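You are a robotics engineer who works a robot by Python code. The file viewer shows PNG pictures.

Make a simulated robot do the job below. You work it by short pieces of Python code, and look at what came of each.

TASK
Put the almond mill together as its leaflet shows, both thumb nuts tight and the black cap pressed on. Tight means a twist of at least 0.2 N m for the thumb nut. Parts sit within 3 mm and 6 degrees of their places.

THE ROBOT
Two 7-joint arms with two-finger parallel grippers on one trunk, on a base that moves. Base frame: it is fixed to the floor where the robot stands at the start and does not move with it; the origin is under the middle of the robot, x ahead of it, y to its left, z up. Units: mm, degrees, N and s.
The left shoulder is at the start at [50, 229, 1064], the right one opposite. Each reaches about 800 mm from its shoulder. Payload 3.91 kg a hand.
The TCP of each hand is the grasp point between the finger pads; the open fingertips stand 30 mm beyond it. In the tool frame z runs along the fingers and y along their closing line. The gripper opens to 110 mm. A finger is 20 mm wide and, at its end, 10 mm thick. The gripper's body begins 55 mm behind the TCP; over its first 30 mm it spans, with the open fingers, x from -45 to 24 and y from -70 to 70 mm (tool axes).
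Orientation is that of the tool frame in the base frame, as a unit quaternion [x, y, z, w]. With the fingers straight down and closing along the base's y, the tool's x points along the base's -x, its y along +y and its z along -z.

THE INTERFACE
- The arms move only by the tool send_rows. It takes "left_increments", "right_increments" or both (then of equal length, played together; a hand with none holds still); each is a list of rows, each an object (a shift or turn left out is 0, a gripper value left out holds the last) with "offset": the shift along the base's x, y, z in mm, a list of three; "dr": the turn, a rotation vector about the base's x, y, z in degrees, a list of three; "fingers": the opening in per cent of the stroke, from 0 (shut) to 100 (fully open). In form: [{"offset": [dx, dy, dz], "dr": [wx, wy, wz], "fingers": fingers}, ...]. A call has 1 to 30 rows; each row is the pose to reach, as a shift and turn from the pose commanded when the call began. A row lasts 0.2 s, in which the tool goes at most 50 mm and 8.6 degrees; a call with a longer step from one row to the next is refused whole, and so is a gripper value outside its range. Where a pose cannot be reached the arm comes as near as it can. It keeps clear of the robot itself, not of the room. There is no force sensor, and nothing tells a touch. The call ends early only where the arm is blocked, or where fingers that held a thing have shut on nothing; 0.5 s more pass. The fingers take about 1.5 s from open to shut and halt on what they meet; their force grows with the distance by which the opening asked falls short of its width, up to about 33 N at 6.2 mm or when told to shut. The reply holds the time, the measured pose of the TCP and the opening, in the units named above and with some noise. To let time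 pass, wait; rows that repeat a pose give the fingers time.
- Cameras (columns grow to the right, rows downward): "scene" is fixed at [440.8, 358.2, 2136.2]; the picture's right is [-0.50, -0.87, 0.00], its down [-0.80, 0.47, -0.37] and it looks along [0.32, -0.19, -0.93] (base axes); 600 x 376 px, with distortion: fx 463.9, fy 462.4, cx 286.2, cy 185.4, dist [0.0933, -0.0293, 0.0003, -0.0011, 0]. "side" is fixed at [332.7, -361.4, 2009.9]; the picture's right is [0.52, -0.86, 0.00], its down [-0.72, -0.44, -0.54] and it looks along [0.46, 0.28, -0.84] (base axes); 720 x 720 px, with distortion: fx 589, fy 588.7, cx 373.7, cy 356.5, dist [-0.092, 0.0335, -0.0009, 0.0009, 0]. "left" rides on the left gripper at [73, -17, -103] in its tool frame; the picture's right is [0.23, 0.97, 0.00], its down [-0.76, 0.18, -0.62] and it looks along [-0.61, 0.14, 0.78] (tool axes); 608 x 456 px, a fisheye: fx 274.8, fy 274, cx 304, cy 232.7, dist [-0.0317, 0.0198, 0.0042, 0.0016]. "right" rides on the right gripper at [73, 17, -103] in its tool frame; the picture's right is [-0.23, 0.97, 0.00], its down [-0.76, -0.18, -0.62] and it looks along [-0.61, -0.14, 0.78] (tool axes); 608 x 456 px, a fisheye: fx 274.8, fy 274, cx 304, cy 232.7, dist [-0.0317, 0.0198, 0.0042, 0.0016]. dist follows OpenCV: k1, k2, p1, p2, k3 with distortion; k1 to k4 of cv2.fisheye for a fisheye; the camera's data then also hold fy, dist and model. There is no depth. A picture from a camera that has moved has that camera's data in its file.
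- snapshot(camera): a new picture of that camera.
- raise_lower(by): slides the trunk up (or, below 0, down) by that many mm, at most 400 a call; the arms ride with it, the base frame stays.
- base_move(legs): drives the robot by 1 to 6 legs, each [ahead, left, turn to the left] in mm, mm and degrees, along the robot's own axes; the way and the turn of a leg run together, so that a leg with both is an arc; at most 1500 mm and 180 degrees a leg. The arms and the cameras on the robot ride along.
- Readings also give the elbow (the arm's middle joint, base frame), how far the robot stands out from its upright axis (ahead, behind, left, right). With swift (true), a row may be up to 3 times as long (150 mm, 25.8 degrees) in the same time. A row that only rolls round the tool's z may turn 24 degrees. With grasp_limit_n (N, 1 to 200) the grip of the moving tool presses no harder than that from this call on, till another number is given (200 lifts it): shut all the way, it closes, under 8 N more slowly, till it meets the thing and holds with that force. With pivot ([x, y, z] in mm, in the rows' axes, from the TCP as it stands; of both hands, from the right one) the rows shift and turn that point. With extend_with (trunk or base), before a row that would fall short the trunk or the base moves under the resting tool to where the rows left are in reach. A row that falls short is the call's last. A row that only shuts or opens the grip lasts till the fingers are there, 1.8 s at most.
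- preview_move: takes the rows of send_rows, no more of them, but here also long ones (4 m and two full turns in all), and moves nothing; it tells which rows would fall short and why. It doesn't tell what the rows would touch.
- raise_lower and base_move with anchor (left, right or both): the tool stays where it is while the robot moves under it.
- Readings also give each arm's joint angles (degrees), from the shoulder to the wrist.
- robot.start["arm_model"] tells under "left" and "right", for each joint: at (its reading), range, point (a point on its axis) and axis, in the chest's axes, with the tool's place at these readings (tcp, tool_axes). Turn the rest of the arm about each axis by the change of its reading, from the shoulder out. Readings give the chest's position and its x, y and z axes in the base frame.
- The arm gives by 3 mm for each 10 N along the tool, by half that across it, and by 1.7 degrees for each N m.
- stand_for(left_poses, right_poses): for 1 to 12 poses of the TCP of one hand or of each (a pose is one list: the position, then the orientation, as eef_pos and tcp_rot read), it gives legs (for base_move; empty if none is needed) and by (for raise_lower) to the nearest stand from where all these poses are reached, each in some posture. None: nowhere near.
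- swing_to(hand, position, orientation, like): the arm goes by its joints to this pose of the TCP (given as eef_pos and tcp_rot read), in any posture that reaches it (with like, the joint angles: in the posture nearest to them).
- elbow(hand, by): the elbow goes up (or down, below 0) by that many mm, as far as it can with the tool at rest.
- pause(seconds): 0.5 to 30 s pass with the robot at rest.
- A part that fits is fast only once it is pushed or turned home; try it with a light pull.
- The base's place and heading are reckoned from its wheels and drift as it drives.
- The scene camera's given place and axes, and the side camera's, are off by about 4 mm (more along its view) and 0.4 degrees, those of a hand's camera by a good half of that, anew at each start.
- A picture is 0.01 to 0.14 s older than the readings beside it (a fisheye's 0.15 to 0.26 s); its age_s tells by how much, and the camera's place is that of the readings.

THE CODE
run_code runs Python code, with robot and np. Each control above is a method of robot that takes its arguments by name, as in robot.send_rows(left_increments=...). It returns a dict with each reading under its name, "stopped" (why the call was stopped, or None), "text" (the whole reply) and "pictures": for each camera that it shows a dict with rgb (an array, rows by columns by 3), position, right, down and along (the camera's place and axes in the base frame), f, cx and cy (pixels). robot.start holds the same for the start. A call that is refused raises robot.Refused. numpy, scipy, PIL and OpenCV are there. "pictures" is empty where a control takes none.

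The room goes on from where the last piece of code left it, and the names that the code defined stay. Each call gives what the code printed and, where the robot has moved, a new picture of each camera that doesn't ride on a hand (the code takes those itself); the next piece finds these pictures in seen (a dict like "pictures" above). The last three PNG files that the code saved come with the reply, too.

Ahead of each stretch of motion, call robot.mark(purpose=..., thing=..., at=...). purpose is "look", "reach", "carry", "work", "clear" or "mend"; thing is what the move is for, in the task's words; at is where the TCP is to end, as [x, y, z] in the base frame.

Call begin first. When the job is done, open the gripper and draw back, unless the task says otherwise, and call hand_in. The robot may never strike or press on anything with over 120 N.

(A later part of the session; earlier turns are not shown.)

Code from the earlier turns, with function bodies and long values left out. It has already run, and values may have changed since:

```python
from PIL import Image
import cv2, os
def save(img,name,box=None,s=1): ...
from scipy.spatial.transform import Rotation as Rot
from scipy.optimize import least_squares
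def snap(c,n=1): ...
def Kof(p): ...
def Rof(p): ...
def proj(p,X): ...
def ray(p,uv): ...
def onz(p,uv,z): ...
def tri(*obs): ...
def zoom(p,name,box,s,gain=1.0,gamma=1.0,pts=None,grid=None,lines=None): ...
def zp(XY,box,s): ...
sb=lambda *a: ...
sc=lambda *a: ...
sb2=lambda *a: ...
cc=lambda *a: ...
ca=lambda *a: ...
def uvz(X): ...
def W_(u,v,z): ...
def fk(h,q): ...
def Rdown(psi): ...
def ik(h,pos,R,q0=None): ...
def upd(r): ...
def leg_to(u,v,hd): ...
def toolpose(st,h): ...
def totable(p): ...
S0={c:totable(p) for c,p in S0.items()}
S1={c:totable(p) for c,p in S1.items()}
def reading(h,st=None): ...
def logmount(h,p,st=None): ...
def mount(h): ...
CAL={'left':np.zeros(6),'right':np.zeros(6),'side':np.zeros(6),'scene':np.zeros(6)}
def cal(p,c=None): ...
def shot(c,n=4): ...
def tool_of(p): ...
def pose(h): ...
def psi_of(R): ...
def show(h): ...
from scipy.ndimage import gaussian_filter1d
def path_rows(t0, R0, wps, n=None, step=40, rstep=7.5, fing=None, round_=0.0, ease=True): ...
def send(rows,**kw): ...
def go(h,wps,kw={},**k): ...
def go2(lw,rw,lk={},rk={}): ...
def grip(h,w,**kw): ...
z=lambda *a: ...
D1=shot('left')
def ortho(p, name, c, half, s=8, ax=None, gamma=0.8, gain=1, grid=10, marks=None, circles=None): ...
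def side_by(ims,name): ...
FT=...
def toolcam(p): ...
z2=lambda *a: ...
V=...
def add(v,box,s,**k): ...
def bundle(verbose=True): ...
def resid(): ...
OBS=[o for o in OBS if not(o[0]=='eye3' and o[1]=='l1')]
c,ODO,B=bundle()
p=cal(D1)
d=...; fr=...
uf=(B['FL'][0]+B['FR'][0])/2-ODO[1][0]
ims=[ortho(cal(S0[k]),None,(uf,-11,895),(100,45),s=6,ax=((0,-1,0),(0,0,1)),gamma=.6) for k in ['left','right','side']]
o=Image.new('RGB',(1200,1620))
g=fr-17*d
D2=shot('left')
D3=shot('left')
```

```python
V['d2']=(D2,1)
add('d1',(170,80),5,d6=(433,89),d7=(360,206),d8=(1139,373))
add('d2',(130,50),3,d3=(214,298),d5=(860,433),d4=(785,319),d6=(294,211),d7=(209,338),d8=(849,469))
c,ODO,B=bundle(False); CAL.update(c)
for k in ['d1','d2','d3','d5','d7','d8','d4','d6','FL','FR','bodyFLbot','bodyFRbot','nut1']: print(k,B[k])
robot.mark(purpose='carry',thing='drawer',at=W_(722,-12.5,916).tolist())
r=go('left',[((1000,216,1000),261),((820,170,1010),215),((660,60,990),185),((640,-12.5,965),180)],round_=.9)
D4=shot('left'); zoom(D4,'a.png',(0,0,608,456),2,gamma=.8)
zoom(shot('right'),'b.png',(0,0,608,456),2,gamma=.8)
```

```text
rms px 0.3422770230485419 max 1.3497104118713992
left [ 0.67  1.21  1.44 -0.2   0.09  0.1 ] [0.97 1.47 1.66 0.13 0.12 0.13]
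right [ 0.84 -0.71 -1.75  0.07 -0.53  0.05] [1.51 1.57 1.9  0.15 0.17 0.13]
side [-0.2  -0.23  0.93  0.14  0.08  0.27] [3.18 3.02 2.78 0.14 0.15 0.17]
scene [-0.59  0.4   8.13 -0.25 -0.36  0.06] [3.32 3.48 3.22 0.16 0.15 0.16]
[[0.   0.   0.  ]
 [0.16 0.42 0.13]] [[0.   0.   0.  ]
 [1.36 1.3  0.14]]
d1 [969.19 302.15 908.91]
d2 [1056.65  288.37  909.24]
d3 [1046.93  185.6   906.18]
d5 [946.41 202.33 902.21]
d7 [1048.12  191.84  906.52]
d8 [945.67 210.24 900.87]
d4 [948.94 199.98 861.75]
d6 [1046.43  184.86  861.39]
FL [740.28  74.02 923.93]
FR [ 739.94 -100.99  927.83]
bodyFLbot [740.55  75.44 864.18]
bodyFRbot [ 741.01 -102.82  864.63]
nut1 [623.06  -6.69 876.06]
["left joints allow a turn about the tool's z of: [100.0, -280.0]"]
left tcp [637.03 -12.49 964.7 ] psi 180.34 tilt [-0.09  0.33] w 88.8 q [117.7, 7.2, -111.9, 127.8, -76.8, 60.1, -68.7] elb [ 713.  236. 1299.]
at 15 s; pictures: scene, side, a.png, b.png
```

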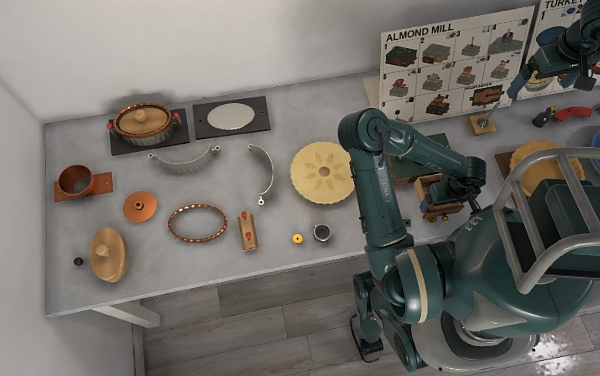

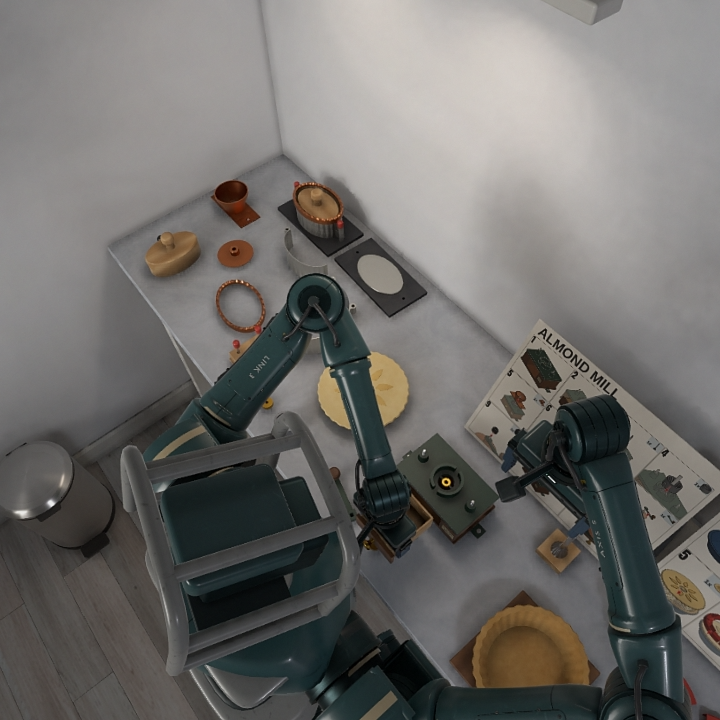

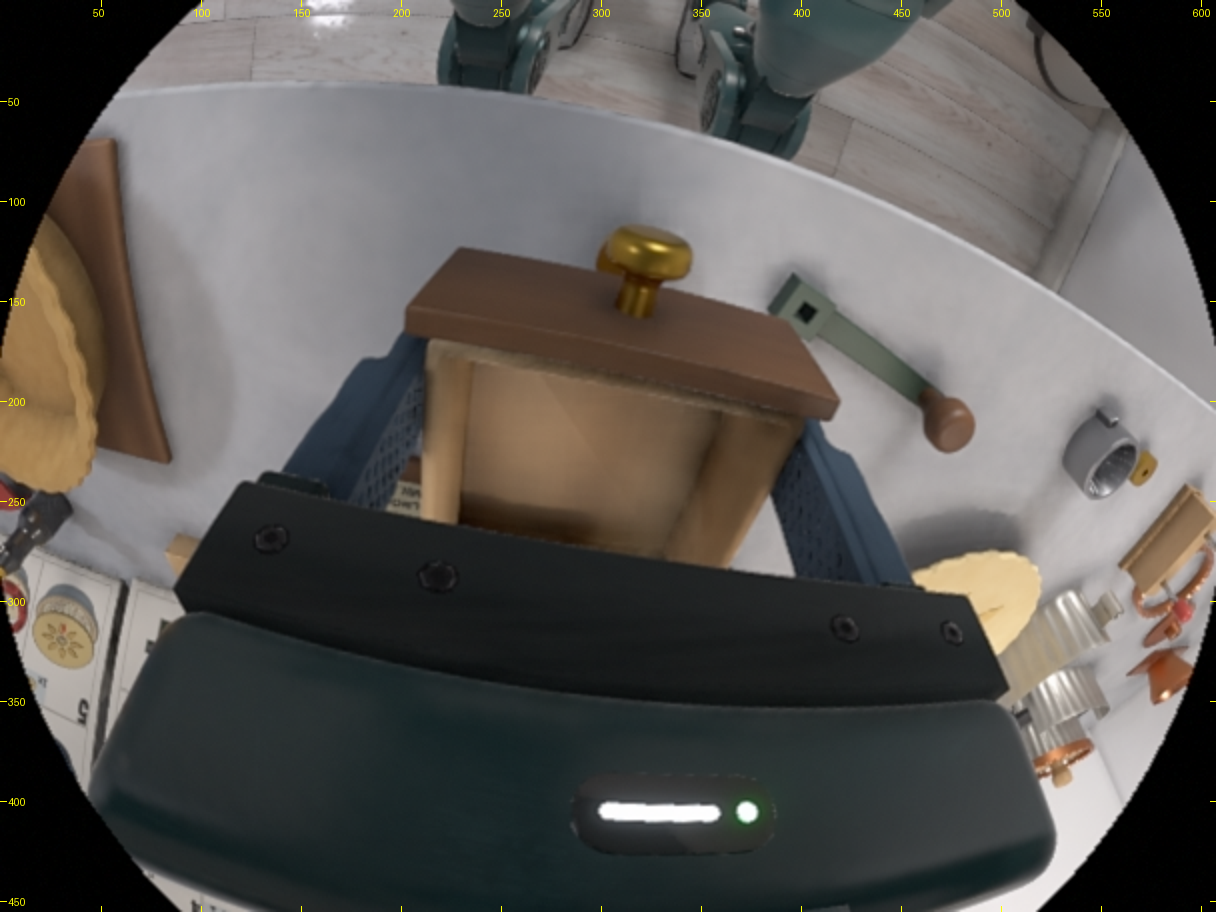

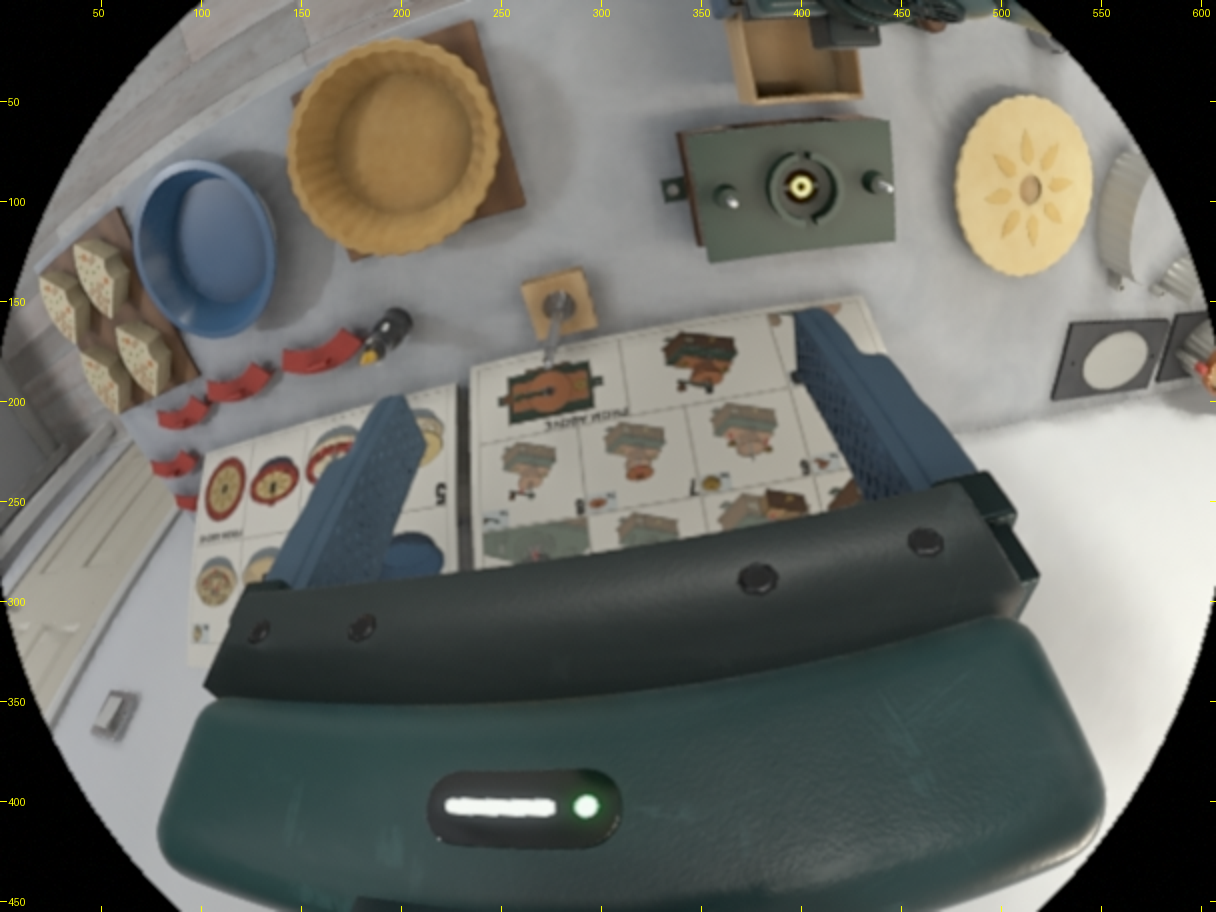

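```python
show('left'); show('right')
D5=shot('left')
print(D4['pos0'],D5['pos0'],D4['age_s'],D5['age_s'])
def shift(a,b,box):
    A=a['flt'][box[1]:box[3],box[0]:box[2]].mean(2).astype(np.float32); Bb=b['flt'][box[1]:box[3],box[0]:box[2]].mean(2).astype(np.float32)
    return cv2.findTransformECC(A,Bb,np.eye(2,3,dtype=np.float32),cv2.MOTION_TRANSLATION,(3,100,1e-6),None,3)[1][:,2]
print(shift(D4,D5,(425,160,500,235)),shift(D4,D5,(195,115,290,180)))
print(D1['pos0'],D2['pos0'],D3['pos0'],mount('left')[0],mount('right')[0])
R2=shot('right'); print(S1['right']['pos0'],R2['pos0'],shift(S1['right'],R2,(330,70,450,140)),proj(R2,B['bush'])-proj(cal(S1['right']),B['bush']))
resid()
```

```text
left tcp [637.03 -12.49 964.7 ] psi 180.34 tilt [-0.09  0.33] w 88.8 q [117.7, 7.2, -111.9, 127.8, -76.8, 60.1, -68.7] elb [ 713.  236. 1299.]
right tcp [ 772.65 -174.42 1270.4 ] psi 180.58 tilt [-0.   -0.02] w 110.2 q [127.0, 37.0, -83.6, 92.8, -56.3, 115.2, -114.7] elb [ 648. -412. 1324.]
[ 564.85  -29.72 1069.4 ] [ 564.85  -29.72 1069.4 ] 0.234 0.234
[ 0. -0.] [ 0. -0.]
[1011.73  146.78 1070.1 ] [1006.4  142.3 1012.7] [1006.4   142.62 1013.  ] [  72.45  -16.2  -104.68] [  72.13   17.22 -103.4 ]
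[ 700.46 -158.17 1373.6 ] [ 700.36 -157.89 1373.8 ] [ 0.49 -0.68] [-0.07 -0.05]
FL r1 [-1.15 -0.67]
d5 d1 [-1.35  0.29]
d2 r1 [1.2  0.74]
d3 r1 [-0.41  0.8 ]
d1 sc [1.33 0.29]
d7 d1 [-0.76 -0.64]
at 15 s; pictures: none, as the robot has not moved
```

```python
def tcp_for_cam(h,cam,psi): return np.array(cam,float)-Rdown(psi)@mount(h)[0]
def settle():
    upd(robot.pause(seconds=0.5))
    for h in ['left','right']: logmount(h,shot(h,1))
tr=tcp_for_cam('right',(685,-205,1075),210); print(tr)
robot.mark(purpose='look',thing='drawer opening of the mill',at=W_(*tr).tolist())
r=go('right',[(tr,210)])
Ra=shot('right'); settle(); show('left'); show('right')
R3=shot('right',6); D6=shot('left'); 
print(shift(D4,D6,(425,160,500,235)),shift(D4,D6,(195,115,290,180)),proj(D6,B['crankknob'])-proj(D4,B['crankknob']))
u_=proj(R3,B['bush']); print(shift(Ra,R3,(int(u_[0]-40),int(u_[1]-40),int(u_[0]+30),int(u_[1]+20))),u_-proj(Ra,B['bush']))
zoom(R3,'a.png',(0,0,608,456),2,gamma=.8)
```

```text
[ 756.07 -183.85  971.6 ]
["right joints allow a turn about the tool's z of: [310.0, -30.0]"]
right tcp [ 756.17 -185.53  971.23] psi 209.90 tilt [-0.01  0.1 ] w 110.2 q [100.8, 49.9, -103.1, 124.2, -86.8, 82.1, -136.1] elb [ 656. -463. 1199.]
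left tcp [637.58 -12.23 964.46] psi 180.37 tilt [-0.14  0.35] w 88.8 q [117.6, 7.2, -112.0, 127.7, -76.8, 60.1, -68.8] elb [ 713.  236. 1299.]
right tcp [ 756.17 -185.21  971.17] psi 209.85 tilt [-0.01  0.08] w 110.2 q [100.8, 49.8, -103.1, 124.2, -86.8, 82.1, -136.0] elb [ 656. -463. 1199.]
[1.12 1.36] [-0.16  0.39] [ 0.27 -0.14]
[0.01 0.01] [-0.19 -0.16]
at 18 s; pictures: scene, side, a.png
```

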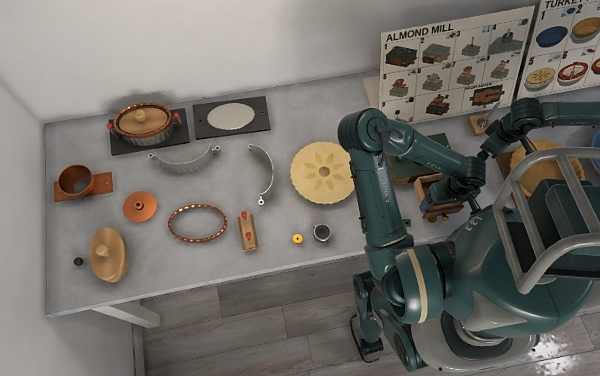

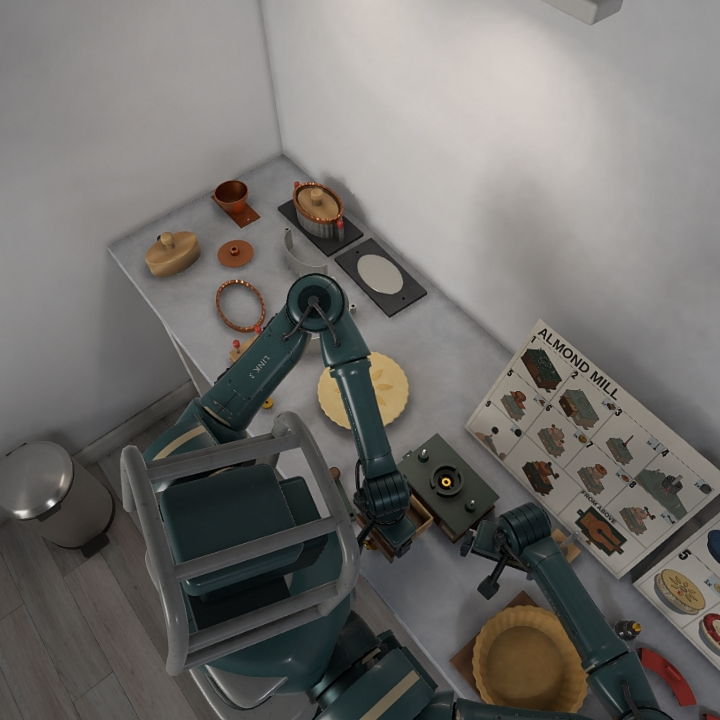

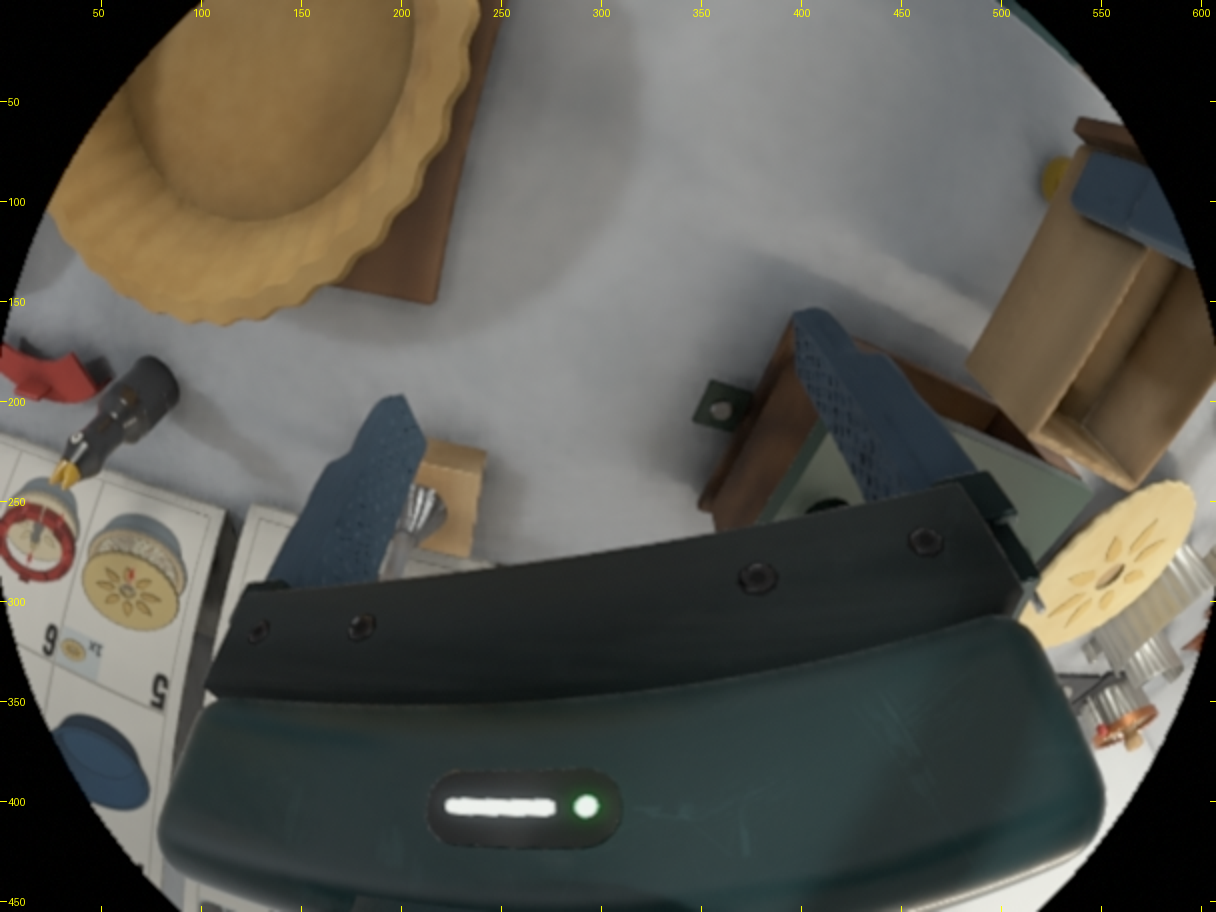

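```python
print(shift(Ra,R3,(120,60,260,170)),proj(R3,onz(Ra,(190,115),880))-[190,115])
def Rtilt(psi,axis,deg): return Rot.from_rotvec(np.radians(deg)*np.array(axis,float)).as_matrix()@Rdown(psi)
robot.mark(purpose='carry',thing='drawer',at=W_(722,-12.5,916).tolist())
rows=path_rows(*pose('left'),[((652,-12.5,932),Rtilt(180,(0,1,0),3))],step=15)
r=send({'left':rows,'right':[{'fingers':45}]*len(rows)})
settle(); show('left')
R4=shot('right',8); D7=shot('left',6); SI=shot('side',8)
zoom(R4,'a.png',(335,50,608,290),4.5,gamma=.6); zoom(D7,'b.png',(0,0,608,456),2,gamma=.7); zoom(SI,'c.png',(350,440,510,580),7,gamma=.6)
```

```text
[-0.42  1.16] [-0.36  0.14]
["left joints allow a turn about the tool's z of: [100.0, -290.0]", "right joints allow a turn about the tool's z of: [310.0, -30.0]"]
left tcp [651.06 -11.86 932.24] psi 180.01 tilt [-2.89 -0.14] w 88.8 q [112.3, 7.5, -116.1, 123.7, -79.5, 58.2, -73.3] elb [ 725.  242. 1272.]
right tcp [ 756.43 -185.04  971.17] psi 209.87 tilt [0.01 0.07] w 49.0 q [100.9, 49.8, -103.1, 124.2, -86.8, 82.1, -136.0] elb [ 656. -463. 1199.]
left tcp [651.18 -11.91 932.5 ] psi 180.00 tilt [-2.89 -0.16] w 88.8 q [112.3, 7.5, -116.1, 123.8, -79.5, 58.2, -73.3] elb [ 725.  242. 1272.]
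at 20 s; pictures: scene, side, a.png, b.png, c.png
```

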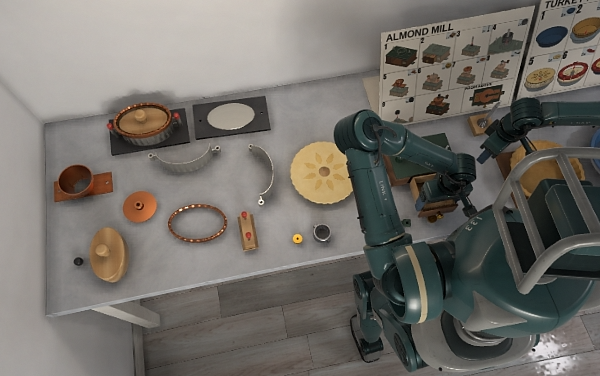

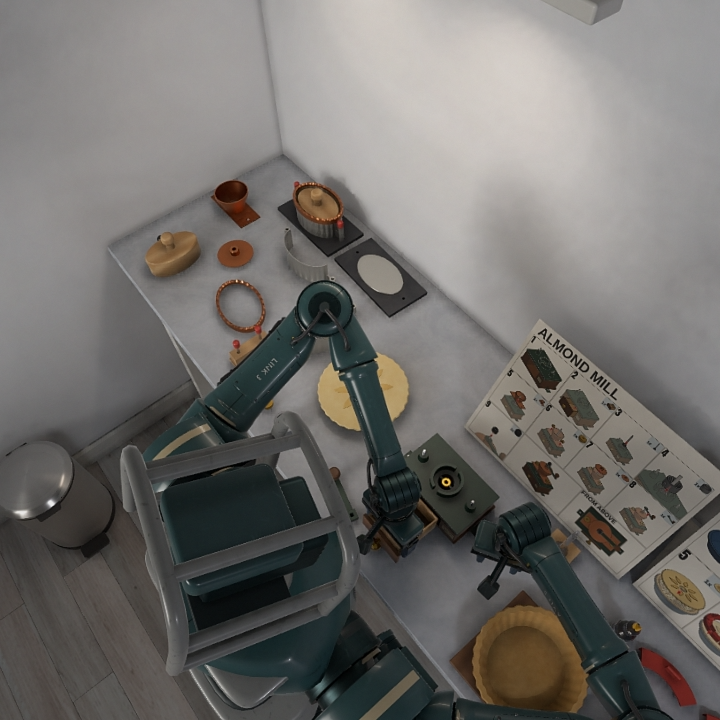

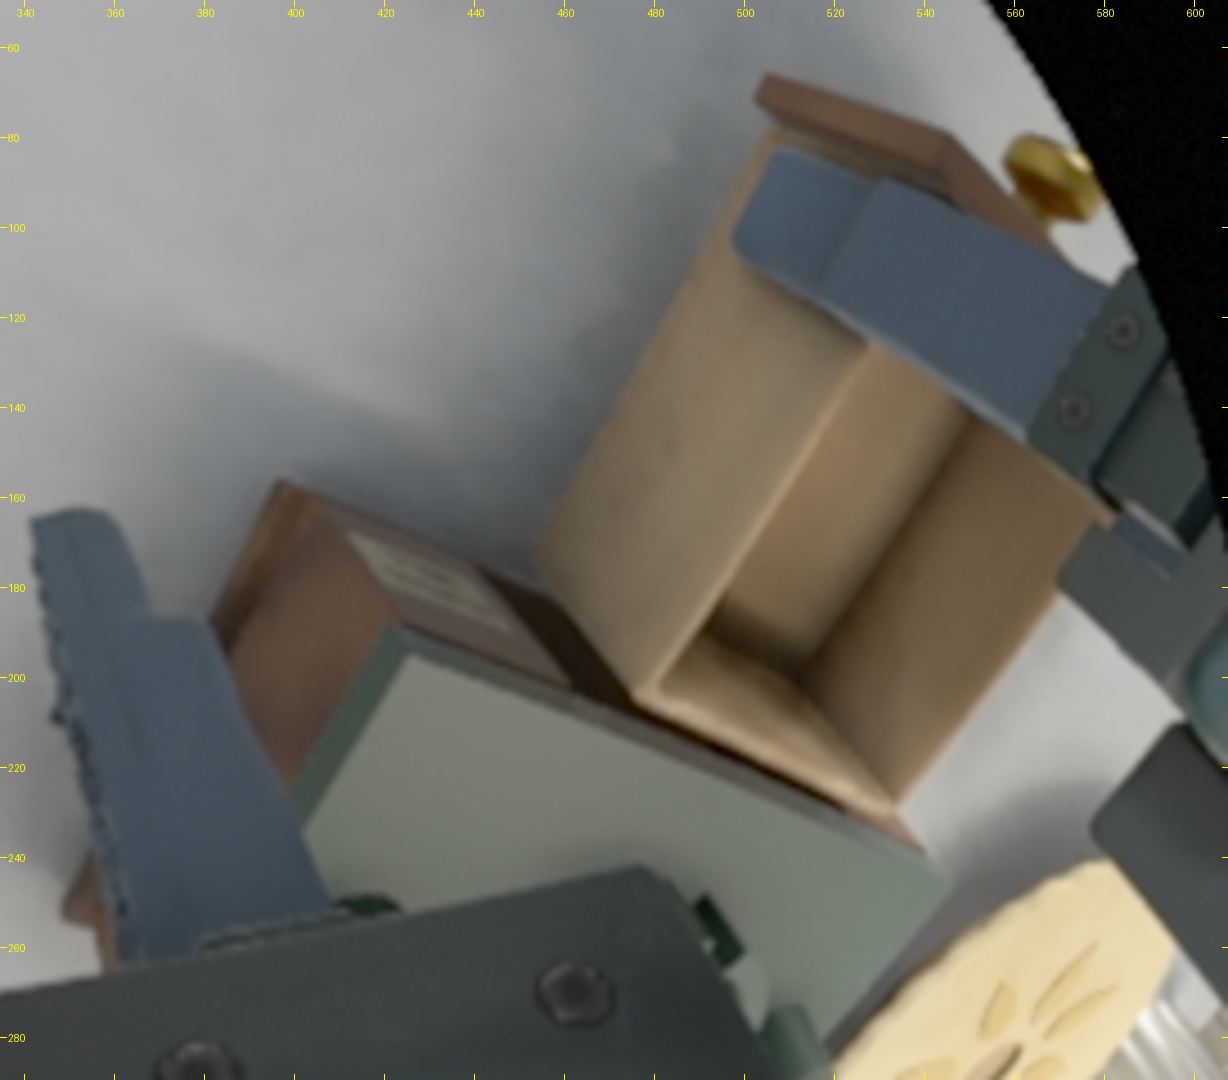

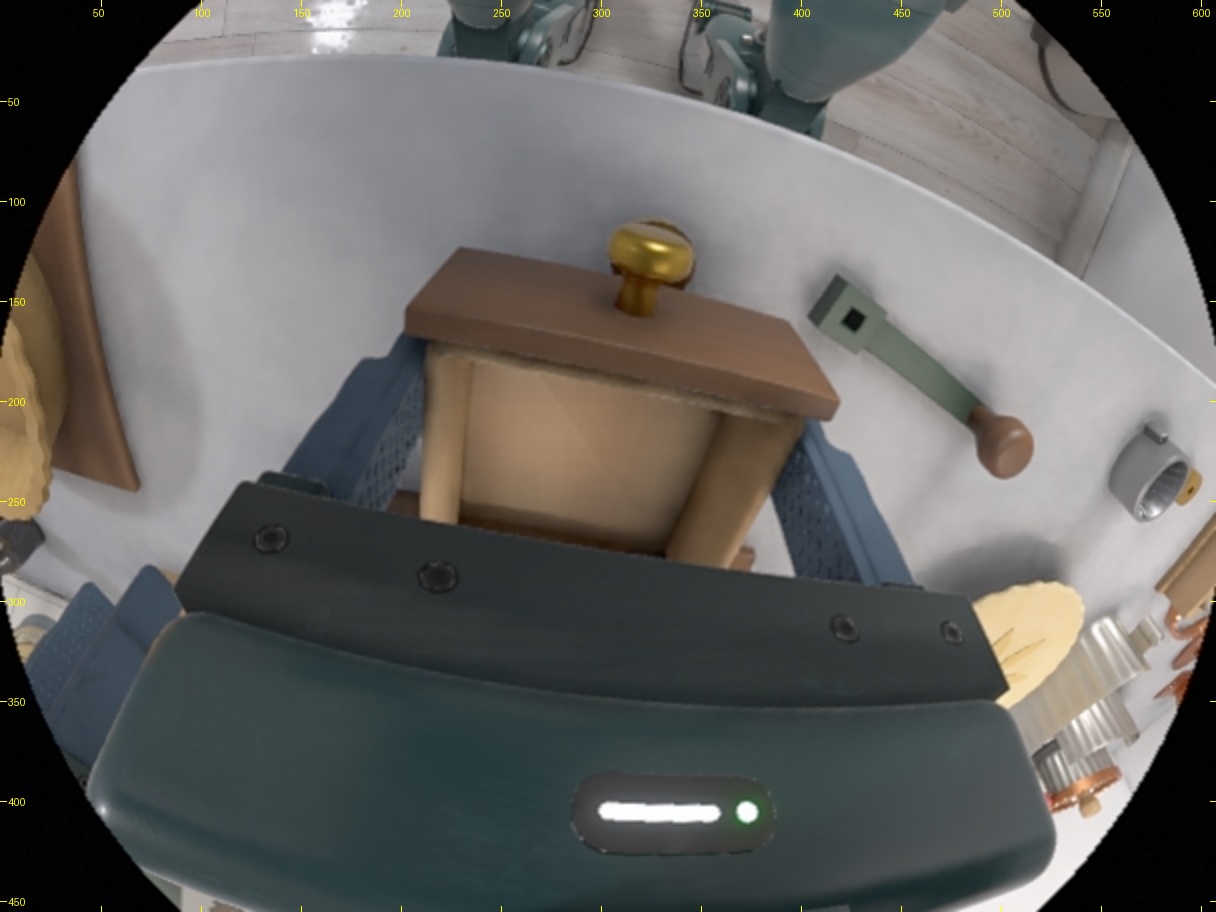

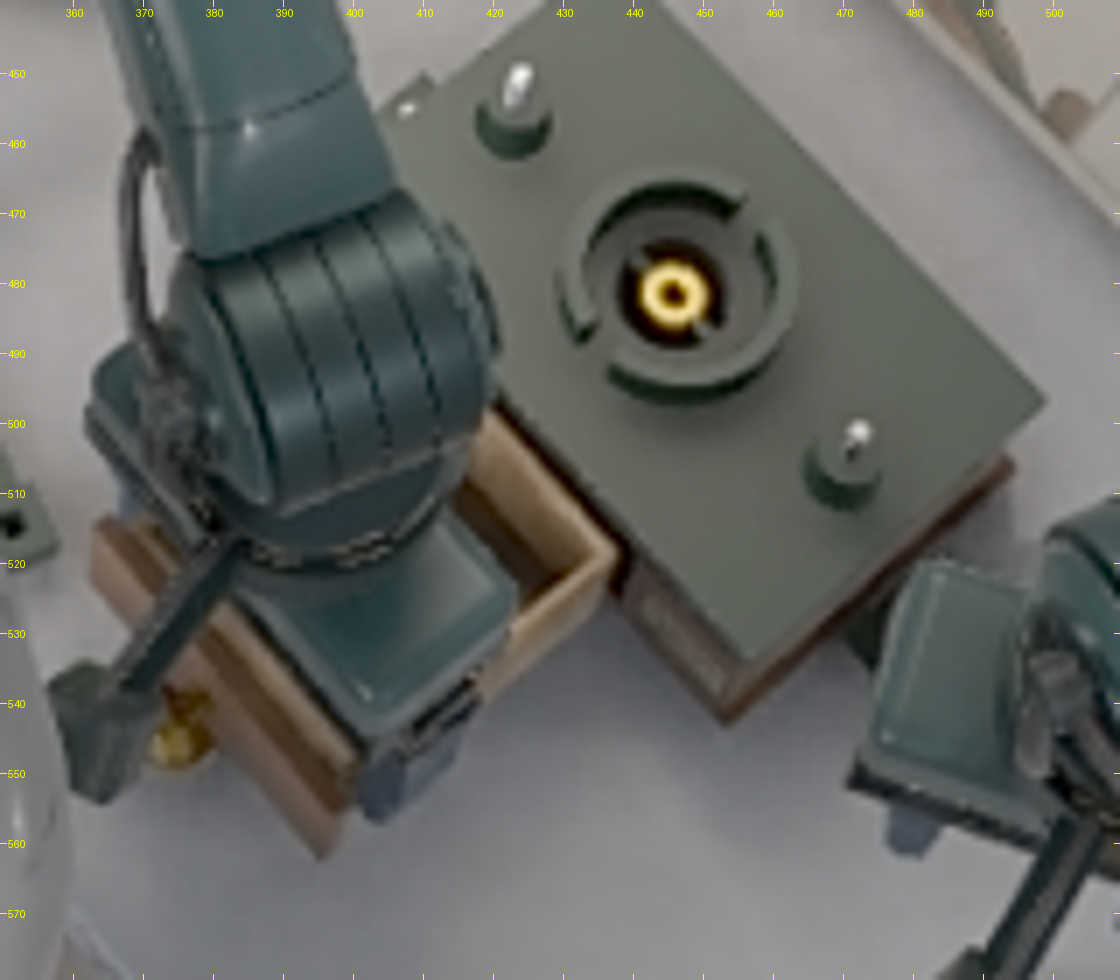

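```python
class Fit:
    def __init__(s): s.v={}; s.mu={}; s.sg={}; s.views={}; s.pts=[]; s.edges=[]; s.extra=[]
    def par(s,**k):
        for n,(m,sg) in k.items():
            m=np.atleast_1d(np.array(m,float)); s.mu[n]=m.copy(); s.v[n]=m.copy(); s.sg[n]=np.ones(len(m))*sg
    def view(s,n,p,stand=None,sp=.25,sr=.03):
        s.views[n]=(p,stand)
        if p['name'] in('left','right'): s.par(**{'e_'+n:(np.zeros(6),np.array([sp]*3+[sr]*3))})
    def g(s,v=None): return type('G',(),{k:(x[0] if len(x)==1 else x) for k,x in (v or s.v).items()})
    def cam(s,n,v=None):
        v=v or s.v; p,st=s.views[n]; q=cal(p,v['c_'+p['name']]+v.get('e_'+n,0))
        if st:
            o=v[st]; R=Rz(o[2]); q['position']=R@(q['position']-[800,0,0])+[800+o[0],o[1],0]
            for k in['right','down','along']: q[k]=R@q[k]
        return q
    def pt(s,view,fn,uv,sg=.5,tag=''): s.pts.append((view,fn,np.array(uv,float),sg,tag))
    def edge(s,view,fn,sg=.5,tag='',pol=0): s.edges.append(dict(view=view,fn=fn,sg=sg,tag=tag,pol=pol,m=None))
    def search(s,rng=2.,only_new=False,thr=1.0,views=None):
        g=s.g()
        for e in s.edges:
            if only_new and e['m'] is not None: continue
            if views and e['view'] not in views: continue
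            c=s.cam(e['view']); uv=proj(c,e['fn'](g,c['position'])); t=np.gradient(uv,axis=0); t/=np.linalg.norm(t,axis=1)[:,None]; nn=np.c_[-t[:,1],t[:,0]]
            ds=np.arange(-rng-1.5,rng+1.51,.25); prof=0; im=c['flt'].astype(np.float32)
            for a in(-.8,0,.8):
                X=(uv[:,None]+ds[None,:,None]*nn[:,None]+a*t[:,None]).astype(np.float32); prof=prof+cv2.remap(im,X[...,0],X[...,1],cv2.INTER_CUBIC)/3
            gr=gaussian_filter1d(prof,2.4,axis=1,order=1)*4; mag=np.linalg.norm(gr,axis=2)/1.732
            if e['pol']: mag=mag*(np.sign(gr.sum(2))==e['pol'])
            mag=mag[:,6:-6]; dd=ds[6:-6]; k=mag.argmax(1); i=np.arange(len(k)); ok=(k>0)&(k<len(dd)-1)&(mag[i,k]>thr); k=k.clip(1,len(dd)-2)
            a,b,c_=mag[i,k-1],mag[i,k],mag[i,k+1]; off=dd[k]+.25*np.clip(.5*(a-c_)/(a-2*b+c_-1e-9),-1,1)
            e['m']=(uv+off[:,None]*nn,nn,ok)
    def res_view(s,n,v,g):
        c=s.cam(n,v); out=[]
        P_=[p for p in s.pts if p[0]==n]; E=[e for e in s.edges if e['view']==n and e['m'] is not None]
        X=[np.atleast_2d(p[1](g)) for p in P_]+[e['fn'](g,c['position']) for e in E]
        if not X: return np.zeros(0)
        uv=proj(c,np.concatenate(X)); i=len(P_)
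        if P_: out.append(((uv[:i]-[p[2] for p in P_])/np.array([p[3] for p in P_])[:,None]).ravel())
        for e in E:
            m,nn,ok=e['m']; w=np.sqrt(min(1,6/len(m)))/e['sg']; out.append((((uv[i:i+len(m)]-m)*nn).sum(1)*w)[ok]); i+=len(m)
        return np.concatenate(out)
    def solve(s,free=None,views=None):
        keys=[k for k in s.v if free is None or k in free]; ix=np.cumsum([0]+[len(s.v[k]) for k in keys])
        mu=np.concatenate([s.mu[k] for k in keys]); sg=np.concatenate([s.sg[k] for k in keys])
        def un(x): v=dict(s.v); v.update({k:x[ix[i]:ix[i+1]] for i,k in enumerate(keys)}); return v
        def f(y):
            v=un(mu+y*sg); g=s.g(v); r=np.concatenate([s.res_view(n,v,g) for n in(views or s.views)])
            r=np.sign(r)*np.sqrt(2*(np.sqrt(1+r*r)-1))
            return np.concatenate([r,y]+[np.atleast_1d(e(g)) for e in s.extra])
        o=least_squares(f,(np.concatenate([s.v[k] for k in keys])-mu)/sg,diff_step=None,max_nfev=12,ftol=1e-4,x_scale='jac')
        s.v=un(mu+o.x*sg); s.cov=np.linalg.inv(o.jac.T@o.jac); sd=np.sqrt(np.diag(s.cov))*sg; s.sd={k:sd[ix[i]:ix[i+1]] for i,k in enumerate(keys)}
        print('cost',round(2*o.cost,1),'n',len(o.fun)-len(mu))
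    def rep(s,keys):
        for k in keys.split(): print(' ',k,s.v[k],'+-',s.sd.get(k))
    def bad(s,t=2):
        g=s.g()
        for n,fn,uv,sg,tag in s.pts:
            e=proj(s.cam(n),fn(g))-uv
            if np.linalg.norm(e)>t*sg: print('  bad',n,tag,e)
    def draw(s,n,name,box,sc,**k):
        g=s.g(); c=s.cam(n); E=[e for e in s.edges if e['view']==n]
        pts=[proj(c,p[1](g)) for p in s.pts if p[0]==n]
        for e in E:
            if e['m'] is not None: pts+=list(e['m'][0][e['m'][2]])
        return zoom(c,name,box,sc,pts=pts,lines=[proj(c,e['fn'](g,c['position'])) for e in E],**k)
def Rz(a): a=np.radians(a); c,s=np.cos(a),np.sin(a); return np.array([[c,-s,0],[s,c,0],[0,0,1.]])
def RV(v): return cv2.Rodrigues(np.radians(np.array(v,float)))[0]
def bod(g,x,y,z): return g.body[:3]+Rz(g.body[3])@np.array([x,y,z])
F=Fit()
F.par(c_left=(np.zeros(6),np.array([1.8,1.8,2.5,.25,.25,.25])),c_right=(np.zeros(6),np.array([1.8,1.8,2.5,.25,.25,.25])),c_side=(np.zeros(6),np.array([4,4,7,.4,.4,.4])),c_scene=(np.zeros(6),np.array([4,4,7,.4,.4,.4])),s0=([0,0,0],np.array([5,5,.5])))
F.par(body=([797,-12,865,0],10),a=(55,5),b=(57,5),w=(88,5),H=(63,5),tp=(8,3),wb=(89,5),wo=(45.5,2),zf=(5,2),zb=(65,5))
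F.par(dr0=([1000,200,81],10),drt=([17,0,43,0,0,0],5),L=(97,5),wd=(44.6,.4),hd=(44,5),tf=(7,2),wp=(50,3),hp=(46,5))
for n,(p,st) in V.items(): F.view(n,p,'s0' if st==0 else None,sp=.25 if st==0 else 1.2,sr=.03 if st==0 else .15)
F.view('r4',R4);F.view('r3',R3);F.view('d7',D7);F.view('d6',D6);F.view('si2',SI,'s0')
tD,RD=tool_of(D7); FLIP=np.diag([-1.,1,-1])
def dw(g,*x): return np.r_[g.dr0[:2],g.body[2]]+Rz(g.dr0[2])@np.array(x)
def dt(g,*x): return g.drt[:3]+RV(g.drt[3:])@FLIP@np.array(x)
def dh(g,*x): return tD+RD@dt(g,*x)
MP={'BL':lambda g:bod(g,g.b,g.w,g.H),'BR':lambda g:bod(g,g.b,-g.w,g.H),'FL':lambda g:bod(g,-g.a,g.w,g.H),'FR':lambda g:bod(g,-g.a,-g.w,g.H),'bush':lambda g:bod(g,0,0,g.zb),
'bodyFLbot':lambda g:bod(g,-g.a,g.wb,0),'bodyFRbot':lambda g:bod(g,-g.a,-g.wb,0),'FRu':lambda g:bod(g,-g.a,-g.w,g.H-g.tp),'oRT':lambda g:bod(g,-g.a,-g.wo,g.H-g.tp),'oLT':lambda g:bod(g,-g.a,g.wo,g.H-g.tp),'oRB':lambda g:bod(g,-g.a,-g.wo,g.zf)}
DP={'1':lambda g:(g.L,g.wd,g.hd),'2':lambda g:(g.L,-g.wd,g.hd),'3':lambda g:(-g.tf,-g.wp,g.hp),'5':lambda g:(-g.tf,g.wp,g.hp),'4':lambda g:(-g.tf,g.wp,0),'6':lambda g:(-g.tf,-g.wp,0),'7':lambda g:(0,-g.wp,g.hp),'8':lambda g:(0,g.wp,g.hp),'9':lambda g:(g.L,-g.wd,0),'10':lambda g:(0,-g.wp,0)}
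for k,fn in DP.items():
    MP['d'+k]=lambda g,fn=fn:dw(g,*fn(g)); MP['h'+k]=lambda g,fn=fn:dh(g,*fn(g))
add('r4',(335,50),4.5,FR=(409,652),FRu=(388,623),FL=(953,882),bodyFRbot=(281,476),oRT=(571,688),oRB=(474,568),oLT=(846,808),h9=(528,557),h2=(634,697),h1=(890,816),h6=(768,72),h10=(753,95),h3=(951,133))
add('d7',(0,0),2,bodyFLbot=(756,548),crankhole=(854,319),nut2=(1191,490),board=(139,490),h3=(406,311),h6=(461,246),h4=(789,320),h5=(840,402),h7=(404,334),h8=(832,421))
add('r3',(0,0),2,board=(436,303),tabR=(720,410),leafR=(251,506),pastry=(1111,575))
add('si2',(350,440),7,h2=(619,553),h6=(322,862),h5=(93,531))
B['board']=onz(R3,(218,151),875)
for n,v,uv in OBS:
    if n not in MP:
        if n not in B: continue
        F.par(**{'p_'+n:(B[n],30)}); MP[n]=lambda g,n=n:getattr(g,'p_'+n)
    F.pt(v,MP[n],uv,.5,n)
import time; t0=time.time(); F.solve(); print(time.time()-t0)
F.rep('c_left c_right s0 body a b w H tp wb wo zf zb dr0 drt L wd hd tf wp hp p_nut1 e_d1 e_d2'); F.bad()
g=F.g()
for k in ['h1','h2','h9','h6','h4','oRT','oLT','oRB']: print(k,MP[k](g))
```

```text
cost 127.6 n 284
2.747891664505005
  c_left [-1.63  1.73  1.3   0.02  0.05 -0.17] +- [0.85 1.05 1.31 0.12 0.11 0.1 ]
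  c_right [ 2.43 -0.68 -0.78  0.08 -0.32 -0.14] +- [1.03 1.13 1.42 0.12 0.13 0.12]
  s0 [-0.47  2.83  0.14] +- [1.14 1.08 0.14]
  body [795.35 -11.84 863.49   0.2 ] +- [1.03 0.8  1.57 0.16]
  a [54.28] +- [0.7]
  b [57.54] +- [0.71]
  w [87.95] +- [0.29]
  H [63.17] +- [0.61]
  tp [10.19] +- [0.6]
  wb [89.63] +- [0.35]
  wo [45.98] +- [0.49]
  zf [7.96] +- [0.97]
  zb [64.68] +- [1.4]
  dr0 [999.84 199.27  80.96] +- [0.93 0.94 0.17]
  drt [16.31 -0.07 44.37 -0.55  0.26 -0.12] +- [0.83 0.8  1.51 0.29 0.27 0.21]
  L [98.63] +- [0.43]
  wd [44.31] +- [0.22]
  hd [45.08] +- [0.51]
  tf [6.06] +- [0.18]
  wp [49.24] +- [0.21]
  hp [46.53] +- [0.37]
  p_nut1 [623.32  -4.53 875.41] +- [1.16 0.99 2.17]
  e_d1 [-0.25 -0.86  0.49  0.01 -0.04 -0.12] +- [0.83 0.77 0.73 0.13 0.12 0.1 ]
  e_d2 [ 0.74  0.84 -0.72  0.01 -0.02 -0.01] +- [0.83 0.73 0.74 0.14 0.14 0.12]
  bad l0 FL [-0.72  1.49]
  bad r1 d2 [1.11 0.58]
  bad r1 d3 [0.12 1.21]
  bad sc d1 [1.29 0.34]
  bad d1 d8 [-0.5  -1.04]
  bad d2 d5 [1.24 1.02]
  bad r4 FRu [-0.17 -1.44]
h1 [733.53  32.11 928.91]
h2 [733.69 -56.51 928.3 ]
h9 [731.21 -56.2  883.28]
h6 [626.69 -61.36 889.  ]
h4 [626.52  37.12 889.68]
oRT [741.23 -58.02 916.47]
oLT [740.91  33.94 916.47]
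oRB [741.23 -58.02 871.45]
at 20 s; pictures: none, as the robot has not moved
```

```python
def seg(fa,fb,t0=.08,t1=.92,n=10):
    tt=np.linspace(t0,t1,n)[:,None]
    return lambda g,c: fa(g)*(1-tt)+fb(g)*tt
im1=ortho(F.cam('r4'),None,(741.2,-45,897),(65,42),s=9,ax=((0,-1,0),(0,0,1)),gamma=.55)
im1.save('a.png')
zoom(R4,'b.png',(385,145,505,225),10,gamma=.5)
zoom(R4,'c.png',(335,145,440,275),8,gamma=.5)
```

```text
at 20 s; pictures: a.png, b.png, c.png
```

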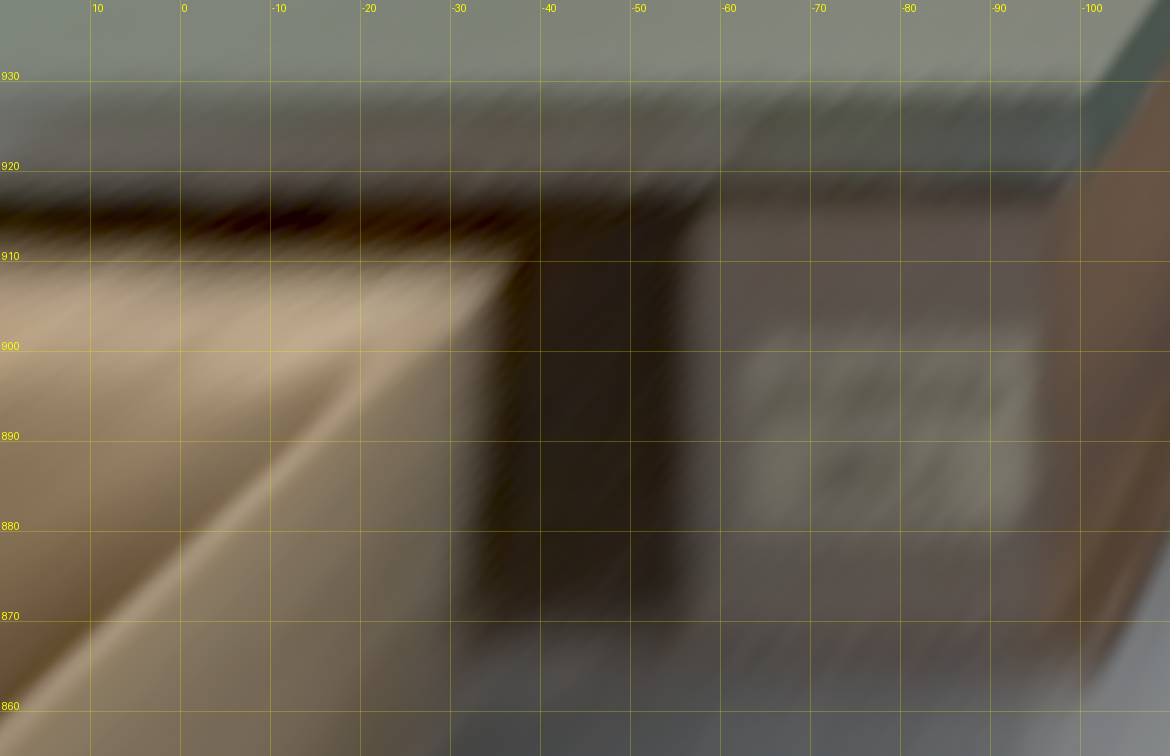

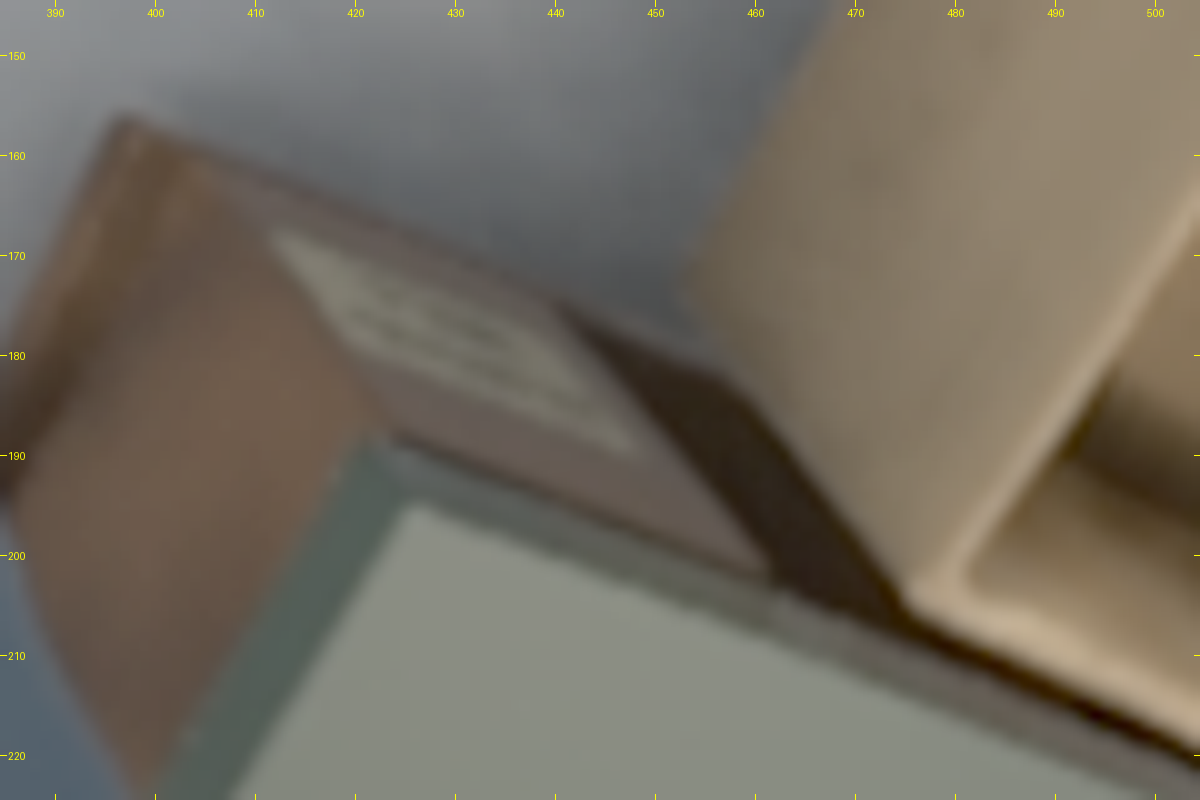

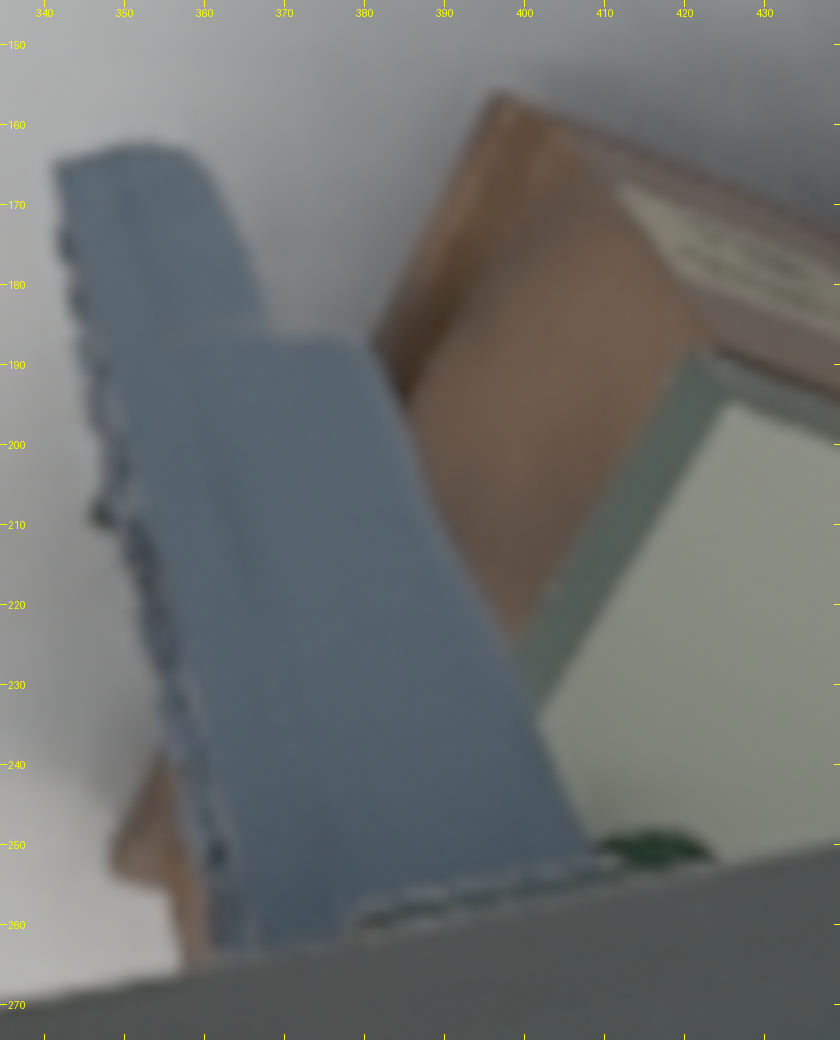

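```python
g=F.g(); pb_t=dt(g,g.L,0,0); print(pb_t, tD+RD@pb_t)
def drawer_pose(u,v,z,pitch):
    R=Rtilt(180.2,(0,1,0),pitch); return np.array([u,v,z])-R@pb_t,R
r=go('left',[drawer_pose(734.3,-11.9,871.4,5.4)],step=8)
settle(); t,R=pose('left'); print(t+R@pb_t)
R5=shot('right',8); F.view('r5',R5)
c5=F.cam('r5'); pts=[proj(c5,t+R@dt(g,*DP[k](g))) for k in ['1','2','9','6','10']]+[proj(c5,MP[k](g)) for k in ['oRT','oLT','oRB','FR']]
zoom(R5,'a.png',(385,55,585,255),6,gamma=.55,pts=pts)
zoom(shot('left'),'b.png',(180,80,450,300),4,gamma=.7)
```

```text
[-82.32   0.13  44.81] [731.13 -11.9  883.59]
["left joints allow a turn about the tool's z of: [90.0, -280.0]"]
left tcp [658.63 -13.43 923.8 ] psi 179.89 tilt [-5.48  0.02] w 88.8 q [109.8, 7.8, -116.7, 120.8, -77.6, 58.6, -77.2] elb [ 731.  242. 1261.]
[736.05 -13.6  871.65]
at 21 s; pictures: scene, side, a.png, b.png
```

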